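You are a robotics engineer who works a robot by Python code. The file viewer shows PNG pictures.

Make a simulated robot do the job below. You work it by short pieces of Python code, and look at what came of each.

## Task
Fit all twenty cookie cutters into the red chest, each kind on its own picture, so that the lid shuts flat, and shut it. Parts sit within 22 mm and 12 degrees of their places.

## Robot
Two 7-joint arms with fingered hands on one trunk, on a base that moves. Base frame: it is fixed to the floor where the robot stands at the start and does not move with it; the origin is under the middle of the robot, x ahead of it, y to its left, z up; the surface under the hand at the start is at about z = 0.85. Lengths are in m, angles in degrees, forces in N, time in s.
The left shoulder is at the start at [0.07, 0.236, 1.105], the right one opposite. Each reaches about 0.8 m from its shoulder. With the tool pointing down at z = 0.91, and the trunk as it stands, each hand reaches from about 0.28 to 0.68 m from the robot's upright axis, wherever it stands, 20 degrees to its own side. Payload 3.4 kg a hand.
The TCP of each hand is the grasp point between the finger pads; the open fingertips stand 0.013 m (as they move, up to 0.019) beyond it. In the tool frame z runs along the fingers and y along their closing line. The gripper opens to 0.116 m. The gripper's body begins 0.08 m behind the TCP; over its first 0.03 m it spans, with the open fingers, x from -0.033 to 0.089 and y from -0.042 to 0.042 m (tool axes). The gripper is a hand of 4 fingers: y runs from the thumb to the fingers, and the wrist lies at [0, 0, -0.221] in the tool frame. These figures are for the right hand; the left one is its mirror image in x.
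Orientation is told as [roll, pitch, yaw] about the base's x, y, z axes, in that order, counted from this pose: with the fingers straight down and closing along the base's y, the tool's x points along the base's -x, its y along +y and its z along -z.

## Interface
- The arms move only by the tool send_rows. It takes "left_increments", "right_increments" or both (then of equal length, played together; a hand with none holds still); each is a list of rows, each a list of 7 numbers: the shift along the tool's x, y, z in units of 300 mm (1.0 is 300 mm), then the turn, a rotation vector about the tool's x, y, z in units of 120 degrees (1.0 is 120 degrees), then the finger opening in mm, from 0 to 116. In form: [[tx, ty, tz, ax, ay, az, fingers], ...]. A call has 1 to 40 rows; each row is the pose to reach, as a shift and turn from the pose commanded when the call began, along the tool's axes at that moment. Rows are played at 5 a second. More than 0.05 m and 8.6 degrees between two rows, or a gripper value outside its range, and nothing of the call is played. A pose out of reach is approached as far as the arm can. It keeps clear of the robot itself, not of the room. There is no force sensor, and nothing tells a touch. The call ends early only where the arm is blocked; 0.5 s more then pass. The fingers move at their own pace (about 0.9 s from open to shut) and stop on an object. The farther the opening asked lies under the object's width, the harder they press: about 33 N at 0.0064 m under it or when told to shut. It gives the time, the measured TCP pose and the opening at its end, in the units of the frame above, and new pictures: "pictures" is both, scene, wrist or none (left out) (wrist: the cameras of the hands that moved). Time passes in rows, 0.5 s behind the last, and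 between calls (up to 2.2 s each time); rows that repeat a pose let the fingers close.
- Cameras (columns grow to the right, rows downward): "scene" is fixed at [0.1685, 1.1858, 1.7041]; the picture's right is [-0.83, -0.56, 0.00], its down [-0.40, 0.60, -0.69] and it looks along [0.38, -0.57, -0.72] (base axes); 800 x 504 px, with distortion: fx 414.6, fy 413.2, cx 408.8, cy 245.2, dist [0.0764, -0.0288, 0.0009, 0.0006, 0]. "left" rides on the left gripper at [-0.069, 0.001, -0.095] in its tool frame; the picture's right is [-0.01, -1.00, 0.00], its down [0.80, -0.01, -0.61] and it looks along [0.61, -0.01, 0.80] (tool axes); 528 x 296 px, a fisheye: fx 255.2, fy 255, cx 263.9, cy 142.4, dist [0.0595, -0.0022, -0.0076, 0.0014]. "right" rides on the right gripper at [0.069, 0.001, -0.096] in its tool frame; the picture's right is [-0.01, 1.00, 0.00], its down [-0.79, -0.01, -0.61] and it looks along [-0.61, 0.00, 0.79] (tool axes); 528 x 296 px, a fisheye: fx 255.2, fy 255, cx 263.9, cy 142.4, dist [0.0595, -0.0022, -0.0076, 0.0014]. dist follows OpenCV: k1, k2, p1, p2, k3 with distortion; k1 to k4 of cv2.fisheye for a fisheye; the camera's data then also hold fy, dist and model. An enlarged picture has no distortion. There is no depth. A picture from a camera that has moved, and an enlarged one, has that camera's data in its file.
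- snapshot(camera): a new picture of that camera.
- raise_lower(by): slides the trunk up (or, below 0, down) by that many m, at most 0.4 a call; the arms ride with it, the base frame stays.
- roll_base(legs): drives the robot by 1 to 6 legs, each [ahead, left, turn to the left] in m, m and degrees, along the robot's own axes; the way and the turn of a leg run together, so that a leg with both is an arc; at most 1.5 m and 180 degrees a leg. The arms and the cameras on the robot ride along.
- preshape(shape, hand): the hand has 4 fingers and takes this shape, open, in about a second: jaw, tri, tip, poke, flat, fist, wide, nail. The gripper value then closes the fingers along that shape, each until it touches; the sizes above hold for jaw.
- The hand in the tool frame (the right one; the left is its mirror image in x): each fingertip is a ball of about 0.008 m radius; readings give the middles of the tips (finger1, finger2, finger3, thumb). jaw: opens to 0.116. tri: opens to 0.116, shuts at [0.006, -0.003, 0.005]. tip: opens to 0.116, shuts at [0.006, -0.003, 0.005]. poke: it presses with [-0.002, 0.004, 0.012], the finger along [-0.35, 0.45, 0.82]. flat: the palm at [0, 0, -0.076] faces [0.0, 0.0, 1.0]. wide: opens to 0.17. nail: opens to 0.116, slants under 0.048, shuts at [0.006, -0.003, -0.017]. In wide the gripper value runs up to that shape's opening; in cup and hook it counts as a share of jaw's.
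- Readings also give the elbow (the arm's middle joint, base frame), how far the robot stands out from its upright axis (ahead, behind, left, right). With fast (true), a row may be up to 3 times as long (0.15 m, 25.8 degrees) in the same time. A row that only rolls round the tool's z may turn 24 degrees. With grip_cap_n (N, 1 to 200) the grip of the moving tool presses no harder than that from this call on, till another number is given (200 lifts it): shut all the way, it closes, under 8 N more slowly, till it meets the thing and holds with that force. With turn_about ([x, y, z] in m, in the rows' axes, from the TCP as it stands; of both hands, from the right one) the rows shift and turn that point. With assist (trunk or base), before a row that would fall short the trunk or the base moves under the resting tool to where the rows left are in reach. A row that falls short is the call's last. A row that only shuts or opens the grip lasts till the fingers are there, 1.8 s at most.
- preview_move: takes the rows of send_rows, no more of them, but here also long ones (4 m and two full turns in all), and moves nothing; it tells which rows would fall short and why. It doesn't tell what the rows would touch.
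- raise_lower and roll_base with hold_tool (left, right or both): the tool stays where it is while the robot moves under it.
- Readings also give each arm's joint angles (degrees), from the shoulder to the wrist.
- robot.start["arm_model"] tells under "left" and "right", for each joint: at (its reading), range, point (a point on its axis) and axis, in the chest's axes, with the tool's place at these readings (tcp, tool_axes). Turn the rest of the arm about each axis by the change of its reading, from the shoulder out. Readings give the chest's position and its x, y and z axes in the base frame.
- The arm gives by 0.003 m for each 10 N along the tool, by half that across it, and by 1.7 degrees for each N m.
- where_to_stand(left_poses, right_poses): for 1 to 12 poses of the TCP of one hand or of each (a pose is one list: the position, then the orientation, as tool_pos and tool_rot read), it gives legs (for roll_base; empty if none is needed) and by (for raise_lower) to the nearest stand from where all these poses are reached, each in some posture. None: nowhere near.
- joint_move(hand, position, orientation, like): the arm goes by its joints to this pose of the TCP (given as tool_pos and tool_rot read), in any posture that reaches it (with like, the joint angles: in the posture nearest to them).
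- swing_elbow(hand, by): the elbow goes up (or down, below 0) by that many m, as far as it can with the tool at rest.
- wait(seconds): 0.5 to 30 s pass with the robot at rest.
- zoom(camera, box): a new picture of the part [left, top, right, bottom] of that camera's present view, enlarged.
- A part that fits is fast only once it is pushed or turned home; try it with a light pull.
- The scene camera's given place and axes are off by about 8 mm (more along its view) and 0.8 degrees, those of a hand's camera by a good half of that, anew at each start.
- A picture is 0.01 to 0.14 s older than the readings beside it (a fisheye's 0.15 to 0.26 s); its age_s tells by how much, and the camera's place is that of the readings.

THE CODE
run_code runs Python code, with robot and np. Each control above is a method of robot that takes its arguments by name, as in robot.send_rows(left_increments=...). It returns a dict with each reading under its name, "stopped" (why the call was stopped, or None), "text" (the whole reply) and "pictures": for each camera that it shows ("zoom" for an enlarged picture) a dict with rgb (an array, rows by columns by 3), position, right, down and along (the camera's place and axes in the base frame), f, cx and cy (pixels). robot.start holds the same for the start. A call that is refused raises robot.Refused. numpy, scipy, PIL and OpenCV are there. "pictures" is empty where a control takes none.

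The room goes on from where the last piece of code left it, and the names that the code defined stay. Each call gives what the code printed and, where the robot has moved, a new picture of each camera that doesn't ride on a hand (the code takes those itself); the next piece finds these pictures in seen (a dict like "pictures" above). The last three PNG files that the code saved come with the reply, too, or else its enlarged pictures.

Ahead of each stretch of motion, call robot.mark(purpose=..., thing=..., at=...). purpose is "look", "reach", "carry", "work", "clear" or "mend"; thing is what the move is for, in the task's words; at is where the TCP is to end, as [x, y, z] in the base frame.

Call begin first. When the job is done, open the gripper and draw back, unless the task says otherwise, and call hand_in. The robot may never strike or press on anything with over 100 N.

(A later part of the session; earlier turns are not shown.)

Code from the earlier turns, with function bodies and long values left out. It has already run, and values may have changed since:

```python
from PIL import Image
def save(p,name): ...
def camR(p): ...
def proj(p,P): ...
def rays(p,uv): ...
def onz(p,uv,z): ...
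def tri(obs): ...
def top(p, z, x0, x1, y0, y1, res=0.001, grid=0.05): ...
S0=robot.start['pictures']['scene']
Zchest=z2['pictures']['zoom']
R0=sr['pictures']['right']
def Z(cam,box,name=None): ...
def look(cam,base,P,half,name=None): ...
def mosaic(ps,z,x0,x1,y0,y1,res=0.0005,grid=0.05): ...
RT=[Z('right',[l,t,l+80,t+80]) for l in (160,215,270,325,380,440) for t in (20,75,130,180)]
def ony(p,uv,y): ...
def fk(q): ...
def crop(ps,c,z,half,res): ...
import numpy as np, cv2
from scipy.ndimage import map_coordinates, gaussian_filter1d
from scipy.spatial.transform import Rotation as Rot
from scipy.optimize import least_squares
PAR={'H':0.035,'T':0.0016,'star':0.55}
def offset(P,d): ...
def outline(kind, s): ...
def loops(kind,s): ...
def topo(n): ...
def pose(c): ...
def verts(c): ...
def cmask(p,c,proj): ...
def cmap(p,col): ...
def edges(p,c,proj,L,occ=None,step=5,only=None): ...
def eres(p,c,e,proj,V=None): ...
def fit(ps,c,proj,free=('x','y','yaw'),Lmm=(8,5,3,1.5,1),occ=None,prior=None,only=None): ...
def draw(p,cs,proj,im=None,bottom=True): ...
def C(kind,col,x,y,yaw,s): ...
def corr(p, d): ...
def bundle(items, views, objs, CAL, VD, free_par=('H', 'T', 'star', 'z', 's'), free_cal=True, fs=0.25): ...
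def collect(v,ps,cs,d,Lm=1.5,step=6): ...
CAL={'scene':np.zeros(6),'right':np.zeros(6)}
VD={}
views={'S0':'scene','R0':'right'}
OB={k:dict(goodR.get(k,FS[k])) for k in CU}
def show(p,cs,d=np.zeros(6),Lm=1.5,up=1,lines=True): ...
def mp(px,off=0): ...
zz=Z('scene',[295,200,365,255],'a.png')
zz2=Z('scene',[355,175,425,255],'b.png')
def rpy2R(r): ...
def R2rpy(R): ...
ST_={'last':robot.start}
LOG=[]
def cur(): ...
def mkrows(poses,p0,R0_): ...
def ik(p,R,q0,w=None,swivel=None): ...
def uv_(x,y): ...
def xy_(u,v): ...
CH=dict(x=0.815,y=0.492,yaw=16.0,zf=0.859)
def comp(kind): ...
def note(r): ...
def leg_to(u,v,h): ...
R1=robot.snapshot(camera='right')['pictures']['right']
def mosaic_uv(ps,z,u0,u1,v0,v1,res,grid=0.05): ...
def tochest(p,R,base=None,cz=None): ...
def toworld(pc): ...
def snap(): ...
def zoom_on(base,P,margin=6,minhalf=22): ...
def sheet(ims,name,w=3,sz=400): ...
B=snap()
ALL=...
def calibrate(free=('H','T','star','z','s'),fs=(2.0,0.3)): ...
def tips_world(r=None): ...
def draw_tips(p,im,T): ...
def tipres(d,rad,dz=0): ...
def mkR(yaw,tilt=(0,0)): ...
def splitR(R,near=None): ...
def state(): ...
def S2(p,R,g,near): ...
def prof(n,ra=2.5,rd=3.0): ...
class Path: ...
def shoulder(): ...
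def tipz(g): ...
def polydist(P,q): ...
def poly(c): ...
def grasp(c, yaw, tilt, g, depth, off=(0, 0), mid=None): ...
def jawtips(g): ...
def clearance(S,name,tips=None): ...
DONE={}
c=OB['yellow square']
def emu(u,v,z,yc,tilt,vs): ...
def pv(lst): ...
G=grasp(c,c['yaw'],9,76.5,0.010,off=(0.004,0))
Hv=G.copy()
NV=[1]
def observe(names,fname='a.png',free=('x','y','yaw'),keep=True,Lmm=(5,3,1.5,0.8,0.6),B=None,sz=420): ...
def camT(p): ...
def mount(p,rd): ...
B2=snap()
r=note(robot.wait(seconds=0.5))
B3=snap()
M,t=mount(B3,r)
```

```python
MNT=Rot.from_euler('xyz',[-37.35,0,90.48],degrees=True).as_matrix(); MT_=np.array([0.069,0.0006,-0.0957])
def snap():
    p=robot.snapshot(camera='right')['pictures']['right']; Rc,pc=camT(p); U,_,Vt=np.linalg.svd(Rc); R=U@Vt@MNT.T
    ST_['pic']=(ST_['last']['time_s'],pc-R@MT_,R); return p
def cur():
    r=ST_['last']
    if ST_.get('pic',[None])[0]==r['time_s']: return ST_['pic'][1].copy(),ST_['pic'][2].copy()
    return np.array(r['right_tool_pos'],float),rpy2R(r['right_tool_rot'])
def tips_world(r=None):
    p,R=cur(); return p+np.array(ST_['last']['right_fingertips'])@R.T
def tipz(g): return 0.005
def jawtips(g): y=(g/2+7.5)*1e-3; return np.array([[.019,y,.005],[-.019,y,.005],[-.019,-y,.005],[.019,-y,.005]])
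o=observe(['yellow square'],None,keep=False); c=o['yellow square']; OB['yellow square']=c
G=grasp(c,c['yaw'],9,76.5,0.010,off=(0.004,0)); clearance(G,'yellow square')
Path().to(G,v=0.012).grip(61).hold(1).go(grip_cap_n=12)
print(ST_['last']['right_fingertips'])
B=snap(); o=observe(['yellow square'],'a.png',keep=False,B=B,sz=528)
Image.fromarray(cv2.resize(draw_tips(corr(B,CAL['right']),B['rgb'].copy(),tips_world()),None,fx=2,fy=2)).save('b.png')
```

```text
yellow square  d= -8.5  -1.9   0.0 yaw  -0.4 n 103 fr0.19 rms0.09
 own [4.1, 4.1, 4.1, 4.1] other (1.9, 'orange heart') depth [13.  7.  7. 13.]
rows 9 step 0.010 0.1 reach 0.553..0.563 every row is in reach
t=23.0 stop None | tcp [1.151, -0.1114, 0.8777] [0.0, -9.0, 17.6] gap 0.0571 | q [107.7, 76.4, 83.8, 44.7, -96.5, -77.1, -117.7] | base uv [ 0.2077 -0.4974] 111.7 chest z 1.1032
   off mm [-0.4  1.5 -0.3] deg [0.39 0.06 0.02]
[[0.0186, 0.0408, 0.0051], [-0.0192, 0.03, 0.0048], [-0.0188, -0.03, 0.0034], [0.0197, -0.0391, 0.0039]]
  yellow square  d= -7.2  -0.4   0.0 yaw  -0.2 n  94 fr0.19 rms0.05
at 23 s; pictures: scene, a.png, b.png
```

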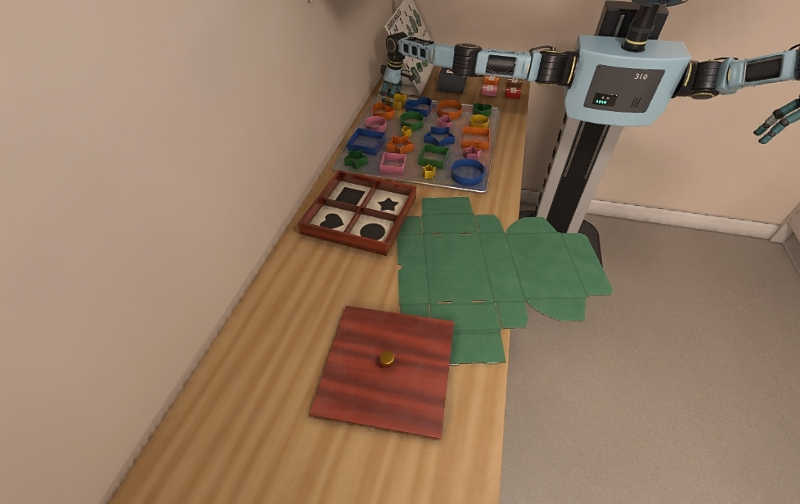

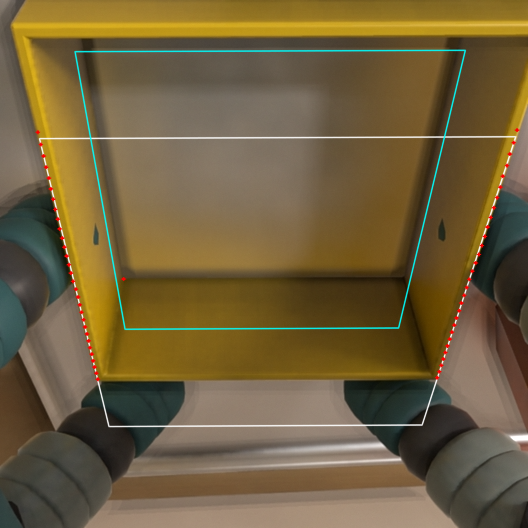

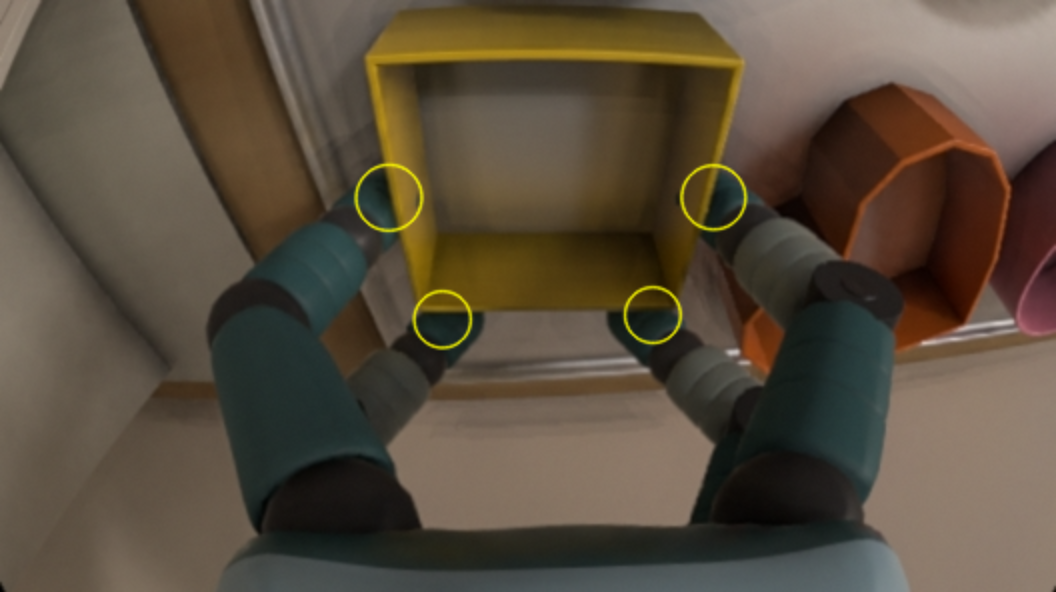

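```python
Image.fromarray(np.vstack([cv2.resize(x['rgb'],None,fx=1.6,fy=1.6) for x in (B2,B3)])).save('a.png')
p=look('scene',S0,[1.12,-0.08,0.87],(66,42)); q=corr(p,CAL['scene'])
OBy=dict(OB['yellow square']); OBy.update(x=1.1566,y=-0.1123,yaw=17.6)
Image.fromarray(cv2.resize(draw(q,[OBy]+[v for k,v in OB.items() if k!='yellow square'],proj,bottom=False),None,fx=1.5,fy=1.5)).save('b.png')
```

```text
at 23 s; pictures: a.png, b.png
```

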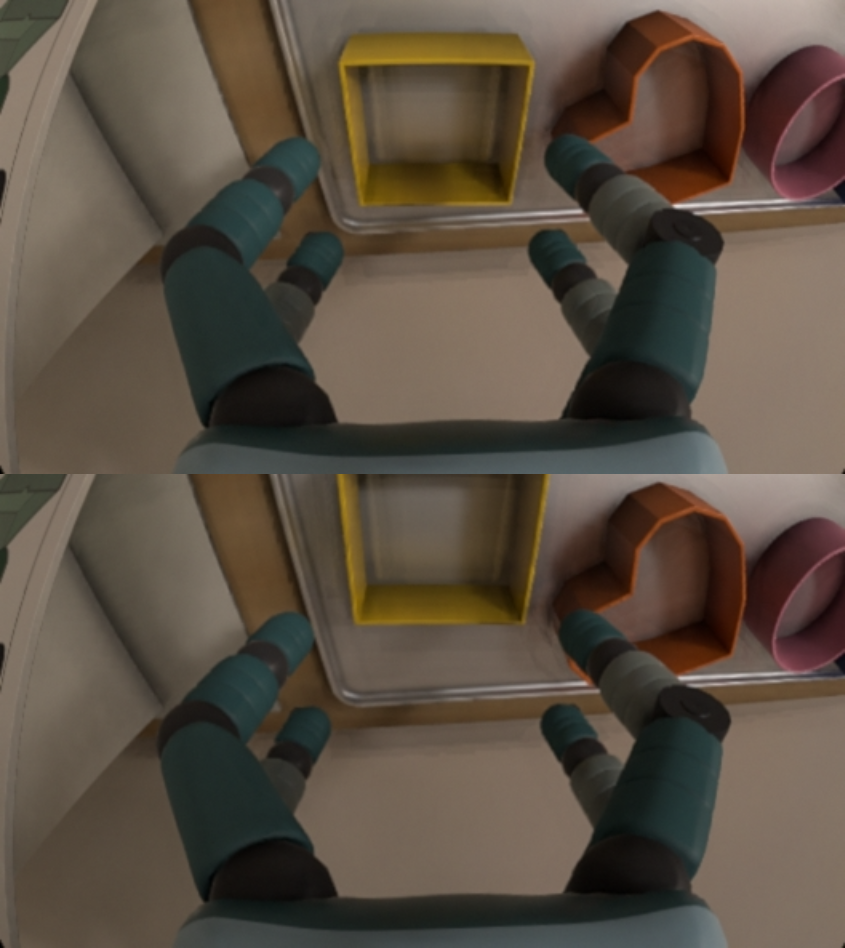

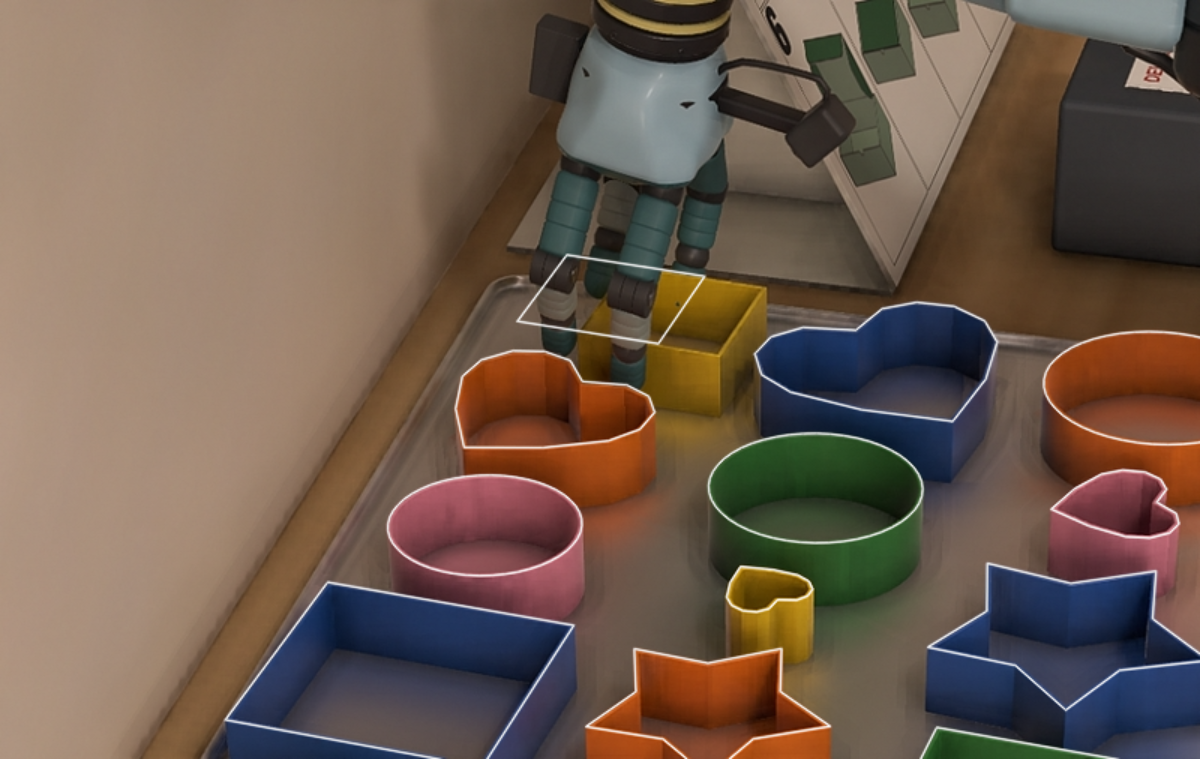

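```python
def coarse(B,c,rng_=0.045,st=0.006,dyaw=(0,)):
    q=corr(B,CAL['right']); cm=cmap(q,c['col']); best=(-1e9,None)
    for dx in np.arange(-rng_,rng_+1e-6,st):
        for dy in np.arange(-rng_,rng_+1e-6,st):
            for dw in dyaw:
                d=dict(c,x=c['x']+dx,y=c['y']+dy,yaw=c['yaw']+dw); m=cmask(q,d,proj); s=(m*(cm-0.35)).sum()
                if s>best[0]: best=(s,d)
    return best[1]
c=coarse(B,OB['yellow square']); OB['yellow square']=c
o=observe(['yellow square'],'a.png',keep=False,B=B,sz=528); OB['yellow square']=c=o['yellow square']
o=observe(['yellow square'],'a.png',free=('x','y','z','yaw','rx','ry'),keep=False,B=B,sz=528); f=o['yellow square']; print(f)
def inhand(f):
    p,R=cur(); Ro,t=pose(f); return R.T@Ro,R.T@(t-p)
Rh,th=inhand(f); print('in hand',th*1e3, 'top centre',(th+Rh[:,2]*PAR['H'])*1e3)
```

```text
yellow square  d= -0.7  -1.9   0.0 yaw  -0.1 n 289 fr0.60 rms0.07
  yellow square  d=  0.0  -0.0   0.2 yaw  -0.0 n 287 fr0.60 rms0.05
{'kind': 'square', 'col': 'yellow', 'x': 1.1265723897931825, 'y': -0.11880051013636346, 'z': 0.8535589517860783, 'yaw': 17.036497069368366, 's': 0.03367882739360622, 'n': 287, 'rms': 0.05321055792609512, 'frac': 0.5991649269311065, 'rx': 0.0385609788765996, 'ry': -0.14369172433815836}
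in hand [28.4357 -0.052  19.3789] top centre [23.8248 -0.0198 -9.9775]
at 23 s; pictures: a.png
```

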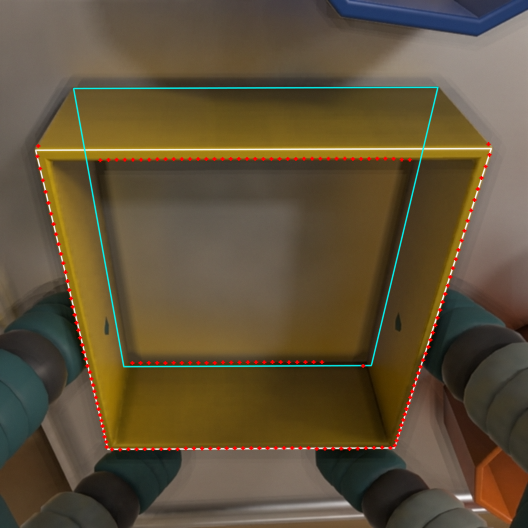

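```python
HELD={'name':'yellow square','R':Rh,'t':th}
def frompose(c,R,t):
    z=R[:,2]; ax=np.cross([0,0,1.],z); s=np.linalg.norm(ax); tv=ax/(s+1e-12)*np.arctan2(s,z[2]); M=Rot.from_rotvec(-tv).as_matrix()@R
    return dict(c,x=t[0],y=t[1],z=t[2],yaw=np.degrees(np.arctan2(M[1,0],M[0,0])),rx=np.degrees(tv[0]),ry=np.degrees(tv[1]))
def held_now():
    p,R=cur(); return frompose(OB[HELD['name']],R@HELD['R'],p+R@HELD['t'])
def measure_held(B,Lmm=(4,2,1,0.6,0.5)):
    c=held_now(); p=zoom_on(B,verts(c),margin=12)
    f=fit([corr(p,CAL['right'])],c,proj,('x','y','z','yaw','rx','ry'),Lmm=Lmm,prior={'rx':0.1,'ry':0.1,'z':0.1})
    print('  held shift mm',(np.array([f[k]-c[k] for k in 'xyz'])*1e3).round(1),'yaw %.1f tilt %.1f %.1f n%d fr%.2f rms%.2f'%(f['yaw']-c['yaw'],f['rx'],f['ry'],f['n'],f['frac'],f['rms']))
    if f['frac']>0.25: HELD['R'],HELD['t']=inhand(f)
    return f,p
robot.mark(purpose='carry',thing='yellow square cookie cutter',at=[*comp('square').tolist(),0.885])
Path().z(0.945,v=0.025).go()
B=snap(); f,p=measure_held(B)
if f['frac']>0.4 and abs(f['rx'])+abs(f['ry'])<4:
    leg=leg_to(0.206,-0.168,111.3); print(leg)
    r=note(robot.roll_base(legs=[leg])); print(r['text'][-100:]); print(uv_(*shoulder()[:2]))
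Image.fromarray(show(p,[f],CAL['right'],Lm=0.6)).save('a.png')
```

```text
rows 5 step 0.024 0.0 reach 0.552..0.556 every row is in reach
t=24.5 stop None | tcp [1.1518, -0.1131, 0.9449] [0.0, -8.9, 17.6] gap 0.0614 | q [114.2, 76.7, 62.7, 42.4, -86.9, -88.3, -116.3] | base uv [ 0.2077 -0.4974] 111.7 chest z 1.1033
   off mm [ 1.4 -1.9 -0.1] deg [ 0.08 -0.09  0.15]
  held shift mm [0.1 0.4 0. ] yaw -0.1 tilt 0.2 -1.7 n278 fr0.59 rms0.08
[0.3294, 0.0005, -0.4]
t=26.7 stop None | tcp [1.0331, 0.1905, 0.9459] [-0.1, -9.1, 17.2] gap 0.0614 | q [114.4, 77.0, 62.4, 42.3, -86.6, -88.4, -116.5] | base uv [ 0.2129 -0.166 ] 111.1 chest z 1.1028
1.1028]
chest axes: [[-0.3609, 0.9326, -0.0046], [-0.9326, -0.3609, 0.0013], [-0.0004, 0.0048, 1.0]]
[ 0.4518 -0.0973]
at 27 s; pictures: scene, a.png
```

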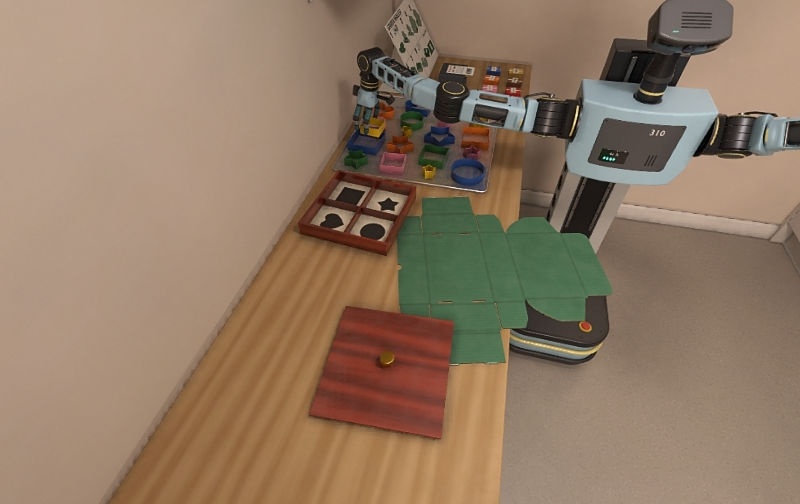

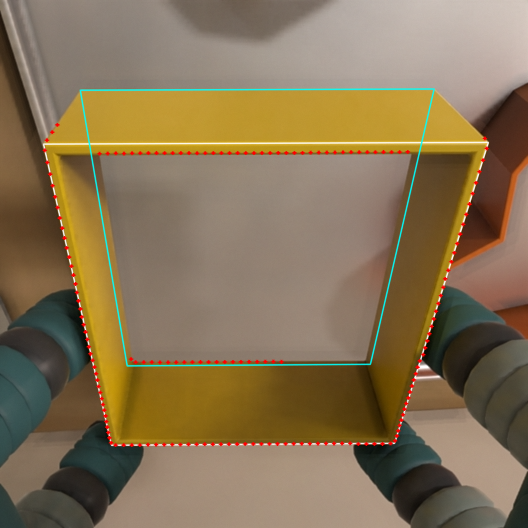

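```python
src4=r'''
PICS={'square':dict(s=0.036,yaw=0),'circle':dict(s=0.036,yaw=0),'star':dict(s=0.036,yaw=0),'heart':dict(s=0.036,yaw=0)}
SGN={'star':(-1,-1),'circle':(-1,1),'square':(1,-1),'heart':(1,1)}
def comp(kind,ch=None):
    ch=ch or CH; c,s=np.cos(np.radians(ch['yaw'])),np.sin(np.radians(ch['yaw'])); d=ch['d']*np.array(SGN[kind])
    return np.array([ch['x']+c*d[0]-s*d[1],ch['y']+s*d[0]+c*d[1]])
def picpts(kind,ch):
    P=outline(kind,1.0)
    if kind=='star':
        a=np.arange(10)*np.pi/5; P=np.where(np.arange(10)%2,ch['sr'],1.)[:,None]*np.c_[np.cos(a),np.sin(a)]
    P=P*ch['s_'+kind]+[ch['hx'] if kind=='heart' else 0,0]; c,s=np.cos(np.radians(ch['yaw'])),np.sin(np.radians(ch['yaw']))
    P=P@np.array([[c,s],[-s,c]])+comp(kind,ch); return np.c_[P,np.full(len(P),ch['zf'])]
def picedges(p,kind,ch,Lm):
    V=picpts(kind,ch); n=len(V)
    if ((V-p['position'])@p['along']).min()<0.02: return None
    uv=proj(p,V); k=p['f']/np.linalg.norm(V[0]-p['position'])*1e-3; L=max(3,Lm*k); ia=[];w=[]
    for a in range(n):
        m=max(1,int(min(2000,np.linalg.norm(uv[a]-uv[(a+1)%n]))/6)); ia+=[a]*m; w+=list((np.arange(m)+.5)/m)
    ia=np.array(ia); ib=(ia+1)%n; w=np.array(w); X=V[ia]*(1-w[:,None])+V[ib]*w[:,None]; q=proj(p,X)
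    t=uv[ib]-uv[ia]; t/=np.linalg.norm(t,axis=1)[:,None]; N=np.c_[t[:,1],-t[:,0]]
    no=np.cross(V[ib]-V[ia],[0,0,1.]); no/=np.linalg.norm(no,axis=1)[:,None]; N*=np.sign(((proj(p,X+no*1e-3)-q)*N).sum(1))[:,None]
    Hh,W=p['rgb'].shape[:2]; ok=(q[:,0]>L+5)&(q[:,0]<W-L-6)&(q[:,1]>L+5)&(q[:,1]<Hh-L-6)
    if ok.sum()<3: return None
    ia,ib,w,q,N=ia[ok],ib[ok],w[ok],q[ok],N[ok]; s=np.arange(-L-4,L+4.01,0.5); pts=q[:,None]+s[None,:,None]*N[:,None]
    rgb=np.stack([map_coordinates(p['rgb'][...,j].astype(np.float32),[pts[...,1],pts[...,0]],order=1) for j in range(3)],-1)
    g=gaussian_filter1d(rgb[...,1],1.6,axis=1,order=1)[:,8:-8]; ss=s[8:-8]; j=(g*np.exp(-.5*(ss/L)**2)).argmax(1); r=np.arange(len(j))
    a=rgb[r,j]; b=rgb[r,j+16]; sat=lambda c:(c.max(1)-c.min(1))/(c.max(1)+1)
    good=(b[:,1]>1.9*a[:,1])&(a.max(1)-a.min(1)<26)&(a[:,0]>=a[:,1]-1)&(sat(b)<0.47)&(b[:,0]>=b[:,1])&(b[:,1]>=b[:,2])
    wg=np.maximum(g,0)**3*(np.abs(np.arange(len(ss))[None]-j[:,None])<=3); off=(wg*ss).sum(1)/(wg.sum(1)+1e-9)
    if good.sum()<3: return None
    return dict(ia=ia[good],ib=ib[good],w=w[good],q=(q+off[:,None]*N)[good],N=N[good],k=k,kind=kind)
def fitchest(ps,ch,free=('x','y','yaw'),kinds=tuple(SGN),Lmm=(6,3,1.5,1),prior={}):
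    ch=dict(ch); c0=dict(ch); sc=np.array([1. if f=='yaw' else 0.01 if f=='sr' else 1e-3 for f in free])
    for Lm in Lmm:
        es=[(p,e) for p in ps for e in [picedges(p,k,ch,Lm) for k in kinds] if e is not None]
        if not es: ch['n']=0; ch['rms']=9; return ch,[]
        mk=lambda x:dict(ch,**{f:ch[f]+v for f,v in zip(free,x*sc)})
        def res(x):
            d=mk(x); return np.concatenate([eres(p,None,e,proj,picpts(e['kind'],d))/e['k'] for p,e in es]+[np.array([(d[f]-c0[f])/s*prior.get(f,0.02) for f,s in zip(free,sc)])])
        o=least_squares(res,np.zeros(len(free)),loss='cauchy',f_scale=max(0.2,0.2*Lm)); ch=mk(o.x)
    r=np.abs(o.fun[:-len(free)]); ch['n']=int((r<0.5).sum()); ch['rms']=float(np.median(r)); return ch,es
def drawchest(p,ch,im=None,es=()):
    im=p['rgb'].copy() if im is None else im; c,s=np.cos(np.radians(ch['yaw'])),np.sin(np.radians(ch['yaw'])); M=np.array([[c,s],[-s,c]]); sq=outline('square',1.)
    def pl(P,z,col):
        P=np.c_[P,np.full(len(P),z)] if P.shape[1]==2 else P
        P=np.concatenate([a+(b-a)*np.linspace(0,1,12,endpoint=False)[:,None] for a,b in zip(P,np.roll(P,-1,0))]); ok=(P-p['position'])@p['along']>0.02; uv=proj(p,P); ok&=np.abs(uv).max(1)<5000
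        for i in range(len(P)):
            j=(i+1)%len(P)
            if ok[i] and ok[j]: cv2.line(im,tuple(np.round(uv[i]*16).astype(int)),tuple(np.round(uv[j]*16).astype(int)),col,1,cv2.LINE_AA,4)
    C0=np.array([ch['x'],ch['y']])
    pl(sq@M*ch['ro']+C0,ch['zr'],(0,255,0)); pl(sq@M*(ch['d']+ch['hw'])+C0,ch['zr'],(0,255,0))
    for k in SGN: pl(picpts(k,ch),0,(255,255,0)); pl(sq@M*ch['hw']+comp(k,ch),ch['zf'],(0,200,255))
    pl(np.array([[-1,0],[1,0]])@M*(ch['d']+ch['hw'])+C0,ch['zd'],(255,0,255)); pl(np.array([[0,-1],[0,1]])@M*(ch['d']+ch['hw'])+C0,ch['zd'],(255,0,255))
    for pp,e in es:
        if pp is p:
            for u in e['q']: cv2.circle(im,tuple(np.round(u*16).astype(int)),20,(255,0,0),-1,cv2.LINE_AA,4)
    return im
'''
open('chest.py','w').write(src4); exec(src4)
CH=dict(x=0.817,y=0.495,yaw=16.3,zf=0.860,d=0.0635,hw=0.061,ro=0.133,zr=0.898,zd=0.885,sr=0.52,hx=0.0,s_square=0.036,s_circle=0.036,s_star=0.036,s_heart=0.036)
ps=[corr(p,CAL['scene']) for p in (Zchest,zz,zz2)]+[corr(RT[i],CAL['right']+VD['R0']) for i in (17,18,21,22)]
ch,es=fitchest(ps,CH,('x','y','yaw','zf','d','sr','hx','s_square','s_circle','s_star','s_heart'),Lmm=(10,6,3,2,1)); print({k:round(float(v),4) for k,v in ch.items()}); CH=ch
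Image.fromarray(cv2.resize(drawchest(ps[0],ch,es=es),None,fx=1.6,fy=1.6,interpolation=cv2.INTER_CUBIC)).save('a.png')
B=snap(); f,p=measure_held(B)
```

```text
{'x': 0.8121, 'y': 0.4991, 'yaw': 16.058, 'zf': 0.8608, 'd': 0.0641, 'hw': 0.061, 'ro': 0.133, 'zr': 0.898, 'zd': 0.885, 'sr': 0.6012, 'hx': -0.0029, 's_square': 0.0367, 's_circle': 0.0368, 's_star': 0.0367, 's_heart': 0.0369, 'n': 626.0, 'rms': 0.0844}
  held shift mm [ 0.  0. -0.] yaw -0.0 tilt 0.2 -1.8 n337 fr0.71 rms0.07
at 27 s; pictures: a.png
```

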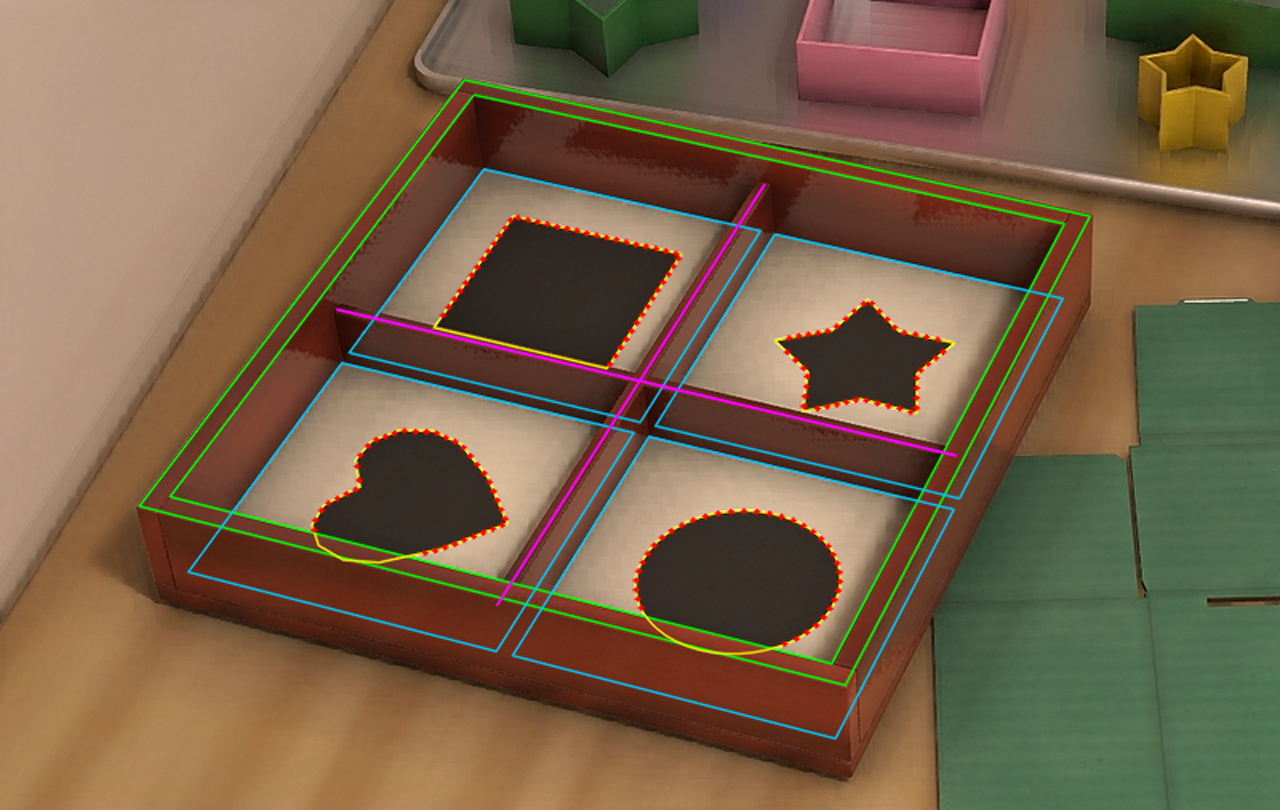

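```python
def toolfor(c,g=None,near=None):
    Ro,t=pose(c); R=Ro@HELD['R'].T; return S2(t-R@HELD['t'],R,ST_['g'] if g is None else g,state()[3] if near is None else near)
def target(name,z,xy=None,yaw=None):
    c=OB[name]; kind=c['kind']; h=held_now(); per={'square':90,'star':72,'circle':1e-9,'heart':360}[kind]
    y0=CH['yaw'] if yaw is None else yaw; xy=comp(kind) if xy is None else xy
    return dict(c,x=xy[0],y=xy[1],z=z,yaw=y0,rx=0,ry=0)
Tg=target('yellow square',0.903); Hv=toolfor(Tg); print(Hv)
Hi=Hv.copy(); Hi[2]=state()[2]
Path().to(Hi).z(Hv[2],lap=3,n=4).go()
def chestviews(B,kinds):
    ps=[]
    for k in kinds:
        c,s=np.cos(np.radians(CH['yaw'])),np.sin(np.radians(CH['yaw'])); P=np.c_[outline('square',0.05)@np.array([[c,s],[-s,c]])+comp(k),np.full(4,CH['zf'])]
        p=zoom_on(B,P,margin=5)
        if p is not None: ps.append(corr(p,CAL['right']))
    return ps
B=snap(); f,p=measure_held(B); ps=chestviews(B,('square','heart'))
ch,es=fitchest(ps,CH); print({k:round(float(ch[k]),4) for k in('x','y','yaw','zf','n','rms')})
ch2,es2=fitchest(ps,ch,('x','y','yaw','zf')); print({k:round(float(ch2[k]),4) for k in('x','y','yaw','zf','n','rms')})
sheet([drawchest(p,ch,es=es) for p in ps],'a.png',2,528)
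Image.fromarray(cv2.resize(drawchest(corr(B,CAL['right']),ch),None,fx=2.2,fy=2.2,interpolation=cv2.INTER_CUBIC)).save('b.png')
```

```text
[ 0.916   0.4621  0.9259 16.5886  2.2898 -6.9973 61.    ]
rows 11 step 0.038 0.2 reach 0.546..0.578 every row is in reach
t=29.4 stop None | tcp [0.9171, 0.461, 0.9291] [0.1, -7.3, 16.7] gap 0.0614 | q [100.4, 61.9, 81.2, 14.9, -93.6, -87.4, -72.8] | base uv [ 0.213  -0.1664] 111.1 chest z 1.1018
   off mm [ 1.1 -1.1  3.2] deg [ 0.12 -0.1   0.03]
  held shift mm [ 0.6  0.2 -0.2] yaw 0.1 tilt 0.5 -1.9 n393 fr0.82 rms0.05
{'x': 0.8123, 'y': 0.4975, 'yaw': 16.0747, 'zf': 0.8608, 'n': 288.0, 'rms': 0.1572}
{'x': 0.8123, 'y': 0.4977, 'yaw': 16.0403, 'zf': 0.8603, 'n': 292.0, 'rms': 0.0311}
at 29 s; pictures: scene, a.png, b.png
```

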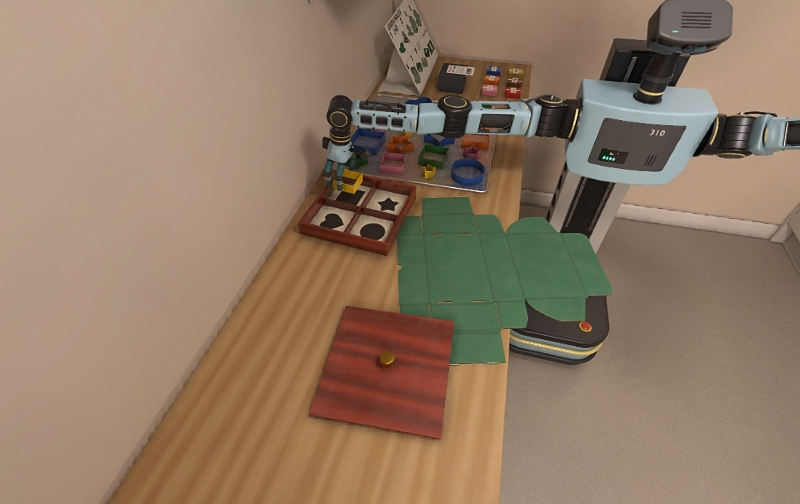

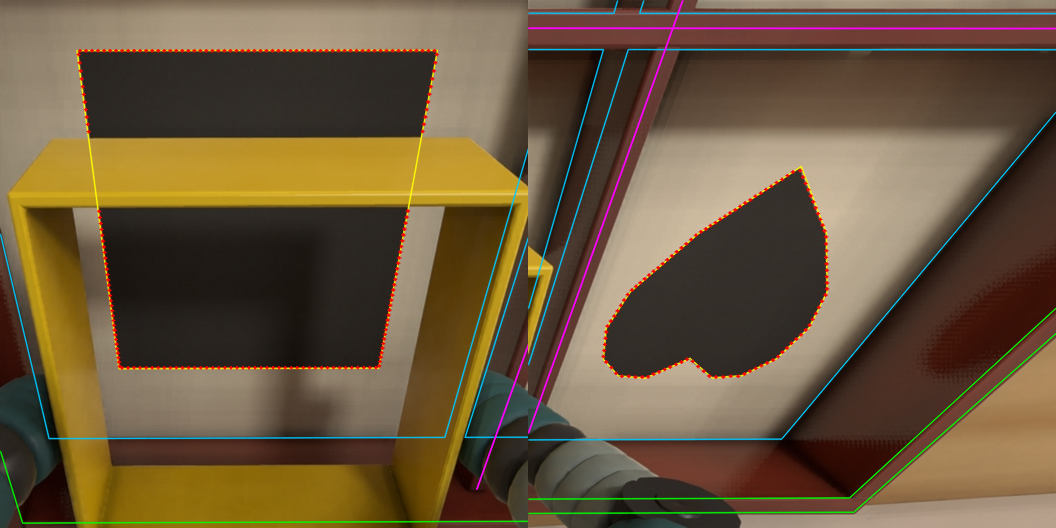

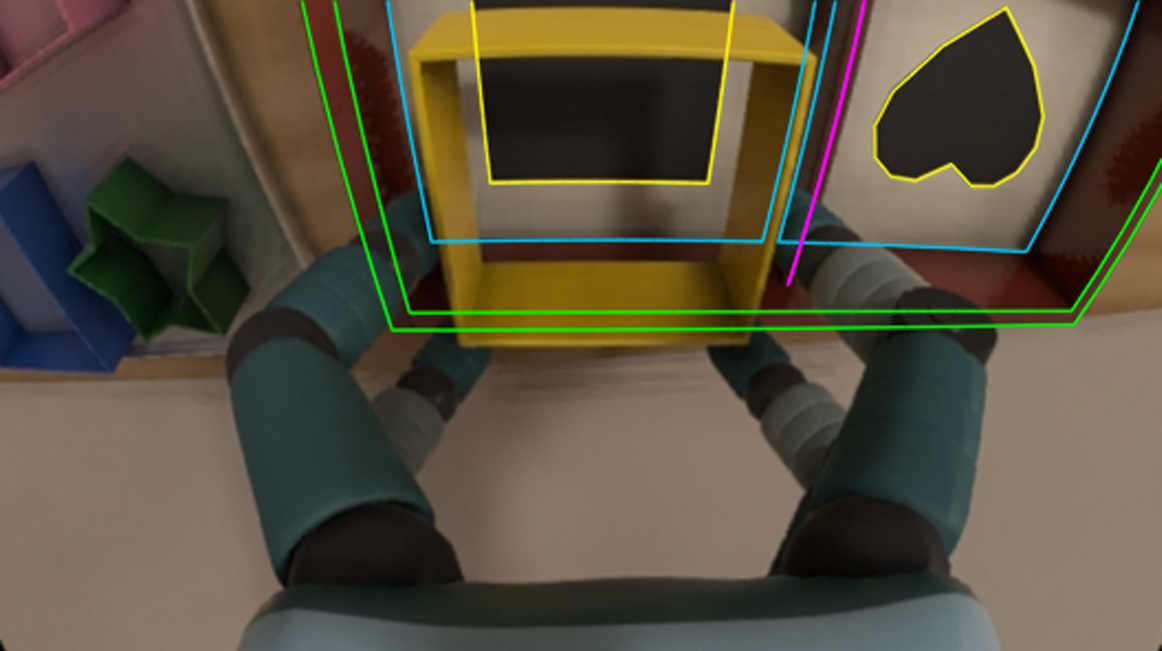

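```python
CH.update(x=ch2['x'],y=ch2['y'],yaw=ch2['yaw'],zf=ch2['zf'])
def toolplane(p,x,res=0.00025):
    q=corr(p,CAL['right']); pt,R=cur(); ys=np.arange(-0.09,0.09,res); zs=np.arange(-0.085,0.02,res); Y,Zz=np.meshgrid(ys,zs)
    uv=proj(q,pt+np.c_[np.full(Y.size,x),Y.ravel(),Zz.ravel()]@R.T).astype(np.float32)
    im=cv2.remap(p['rgb'],uv[:,0].reshape(Y.shape),uv[:,1].reshape(Y.shape),cv2.INTER_CUBIC); im=np.clip(im*1.6,0,255).astype(np.uint8)
    for y in np.arange(-0.08,0.081,0.01):
        for z in np.arange(-0.08,0.011,0.01): cv2.circle(im,(int((y+0.09)/res),int((z+0.085)/res)),1,(255,255,255),-1)
        cv2.putText(im,'%d'%round(y*1e3),(int((y+0.09)/res)-10,10),0,0.35,(255,255,0),1)
    for z in np.arange(-0.08,0.011,0.01): cv2.putText(im,'%d'%round(z*1e3),(0,int((z+0.085)/res)+4),0,0.35,(255,255,0),1)
    return im
Image.fromarray(np.hstack([toolplane(B,0.019),toolplane(B,-0.019)])).save('a.png'); print(ST_['last']['right_fingertips'])
p=look('scene',S0,cur()[0]+[0,0,0.02],(66,42),'b.png')
```

```text
[[0.0186, 0.0408, 0.0051], [-0.019, 0.036, 0.0041], [-0.0189, -0.0358, 0.0037], [0.0187, -0.0392, 0.0048]]
at 29 s; pictures: a.png, b.png
```

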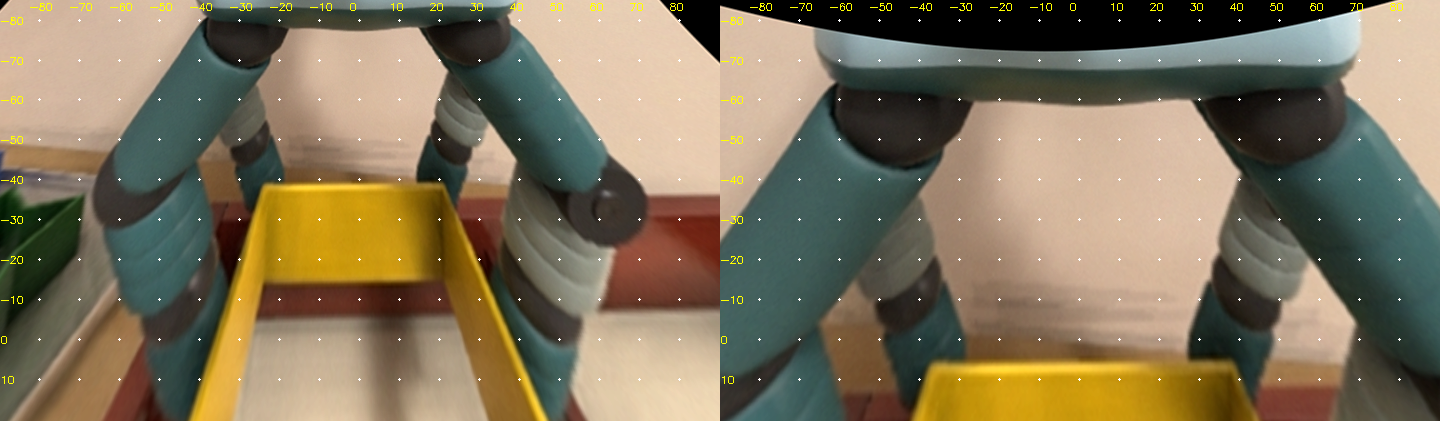

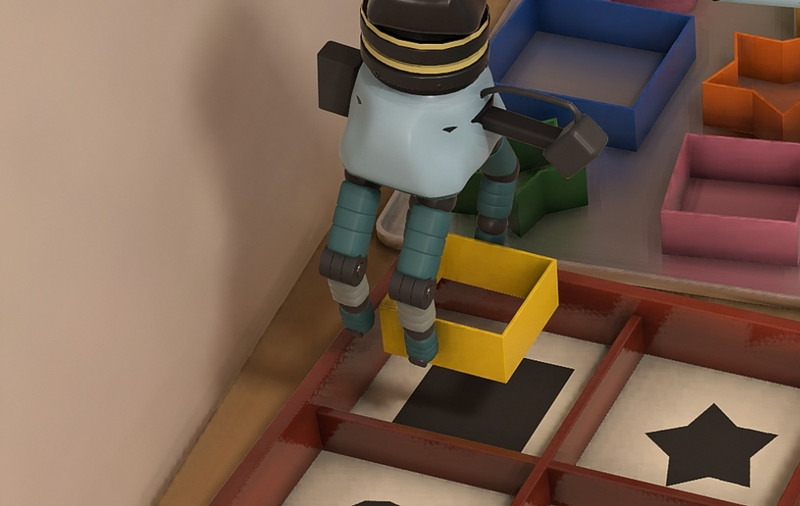

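```python
def fingerpts(tips):
    # centre lines of the lower fingers in the tool frame
    out=[]
    for t in np.asarray(tips):
        k=max(0,0.32-0.012*(abs(t[1])*1e3-41)); k=min(k,0.6)
        for dz in (0,.003,.006,.009,.012,.015,.018,.022,.026,.03): out.append(t+[0,np.sign(t[1])*(k*min(dz,.018)+0.4*k*max(0,dz-.018)),-dz])
    return np.array(out)
def chestclear(S,tips):
    X=S[:3]+fingerpts(tips)@mkR(S[3],S[4:6]).T; L=Rot.from_euler('z',-CH['yaw'],degrees=True).apply(X-[CH['x'],CH['y'],0]); ri=CH['d']+CH['hw']; dv=CH['d']-CH['hw']; out=[]
    for a in (0,1):
        out.append(np.hypot(np.maximum(0,ri-np.abs(L[:,a])),np.maximum(0,L[:,2]-CH['zr']))); out.append(np.hypot(np.maximum(0,np.abs(L[:,a])-dv),np.maximum(0,L[:,2]-CH['zd'])))
    return (np.min(out)-0.008)*1e3
h=held_now(); print(h)
Tg=target('yellow square',CH['zf']+0.0012); Tg['rx'],Tg['ry']=h['rx'],h['ry']; D=toolfor(Tg)
print(D-state(),chestclear(D,jawtips(67)),chestclear(D,jawtips(74)))
Path().to(D,v=0.012).go()
B=snap(); f,p=measure_held(B); ps=chestviews(B,('square','heart')); ch,es=fitchest(ps,CH,('x','y','yaw','zf'),Lmm=(3,1.5,1)); print({k:round(float(ch[k]),4) for k in('x','y','yaw','zf','n','rms')})
print('off centre',(np.array([f['x'],f['y']])-comp('square',ch))*1e3,'yaw',f['yaw']-ch['yaw'],'above floor',(f['z']-ch['zf'])*1e3)
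Image.fromarray(drawchest(corr(p,CAL['right']),ch,show(p,[f],CAL['right'],Lm=0.6))).save('a.png')
```

```text
{'kind': 'square', 'col': 'yellow', 'x': 0.8939428613808411, 'y': 0.4533398103988361, 'z': 0.9053833948565931, 'yaw': 16.20920878224202, 's': 0.03367882739360622, 'n': 289, 'rms': 0.07011546398470585, 'frac': 0.5958762886597938, 'rx': 0.4674870562684971, 'ry': -1.8984269277329435}
[-0.0022  0.0003 -0.0438 -0.1691 -0.0151 -0.0051  0.    ] 5.39124114395845 2.721705052653645
rows 6 step 0.012 0.0 reach 0.577..0.581 every row is in reach
t=30.9 stop None | tcp [0.916, 0.4596, 0.8827] [0.3, -7.4, 16.5] gap 0.0609 | q [89.7, 57.4, 88.4, 24.4, -89.5, -83.4, -77.1] | base uv [ 0.213  -0.1664] 111.1 chest z 1.1018
   off mm [ 0.5 -0.8 -1.8] deg [ 0.02  0.21 -0.01]
  held shift mm [-0.4 -0.1  0.2] yaw -0.0 tilt -0.0 0.1 n451 fr0.94 rms0.10
{'x': 0.8124, 'y': 0.4972, 'yaw': 15.999, 'zf': 0.8602, 'n': 178.0, 'rms': 0.0472}
off centre [-0.1919 -0.1215] yaw 0.06885971263259805 above floor 1.009085385183628
at 31 s; pictures: scene, a.png
```

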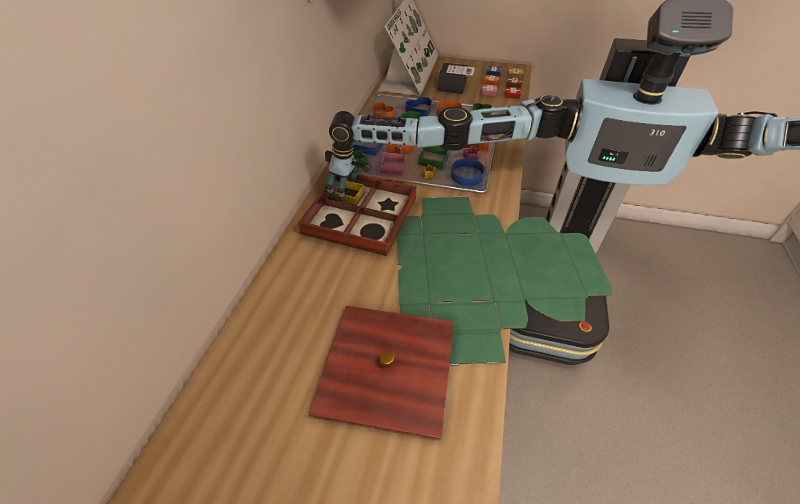

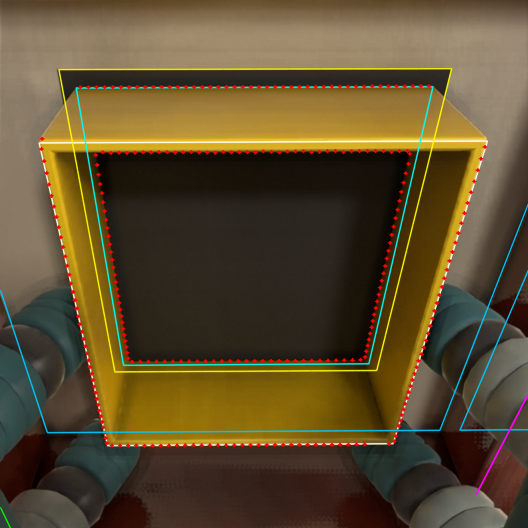

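```python
ZC=0.8612   # chest floor as the cutter fits see it
ZT=0.935    # travel height of the empty hand (TCP)
def putdown(f=None):
    f=f or held_now(); n=HELD['name']; OB[n]=dict(f,z=ZC,rx=0,ry=0); DONE[n]=True; HELD['name']=None
def leave_and_go(gopen,G,name,hover=0.036,rise=None):
    S=state(); up=max(ZT,S[2]+0.03) if rise is None else rise
    robot.mark(purpose='clear',thing=LASTN[0]+' cookie cutter',at=[float(S[0]),float(S[1]),float(up)])
    P=Path().grip(gopen).z(up,v=0.024,rd=1.5); n1=P.t
    Hv=G.copy(); Hv[2]=up; P.to(Hv,lap=1); P.z(G[2]+hover,lap=3,n=3)
    robot.mark(purpose='reach',thing=name+' cookie cutter',at=G[:3].tolist())
    P.go()
def locate(name,fname='a.png',extra=(),keep=True):
    B=snap(); o=observe([name,*extra],fname,B=B,keep=False); f=o.get(name)
    if f is None or f['frac']<0.3 or np.hypot(f['x']-OB[name]['x'],f['y']-OB[name]['y'])>0.004:
        print('  RE-SEARCH'); OB[name]=coarse(B,OB[name]); o=observe([name,*extra],fname,B=B,keep=False); f=o[name]; f['moved']=True
    elif keep: observe_keep(B,o)
    OB[name]=f; return f
def observe_keep(B,o):
    NV[0]+=1; vn='V%d'%NV[0]
    for k,f in o.items():
        if f['frac']>0.3 and k not in DONE:
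            p=zoom_on(B,verts(f),margin=10); views[vn]='right'; ALL.extend(collect(vn,[p],{k:f},CAL['right'],0.7,step=12))
putdown(f); LASTN=['yellow square']
c=OB['pink square']; GP=dict(dyaw=0,tilt=2,g=88,depth=0.0075,off=(-0.012,0))
def G_of(c,gp): return grasp(c,c['yaw']+gp['dyaw'] if 'dyaw' in gp else gp['yaw'],gp['tilt'],gp['g'],gp['depth'],gp['off'],gp.get('mid'))
G=G_of(c,GP); clearance(G,'pink square')
leave_and_go(73,G,'pink square')
f=locate('pink square',extra=('green star','orange star'))
p=corr(look('scene',S0,[*comp('square'),0.87],(66,42)),CAL['scene']); Image.fromarray(draw(p,[OB['yellow square']],proj,bottom=False)).save('b.png')
```

```text
own [4.6, 4.6, 4.6, 4.6] other (13.6, 'orange star') depth [8.2 6.8 6.8 8.2]
rows 12 step 0.040 2.0 reach 0.439..0.579 every row is in reach
t=34.5 stop None | tcp [0.8661, 0.2377, 0.9162] [0.4, -2.2, 26.4] gap 0.0878 | q [100.8, 39.3, 84.0, 93.7, -96.4, -87.3, -138.6] | base uv [ 0.213  -0.1664] 111.1 chest z 1.1035
   off mm [-2.   1.3 -0.4] deg [-0.36  0.44 -0.01]
  pink square    d=  0.0  -2.3   0.0 yaw  -0.1 n 391 fr0.75 rms0.22
  green star     d= -0.8  -2.7   0.0 yaw  -0.1 n 233 fr0.69 rms0.13
  orange star    d= -0.3  -1.7   0.0 yaw   0.0 n 206 fr0.59 rms0.07
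at 35 s; pictures: scene, a.png, b.png
```

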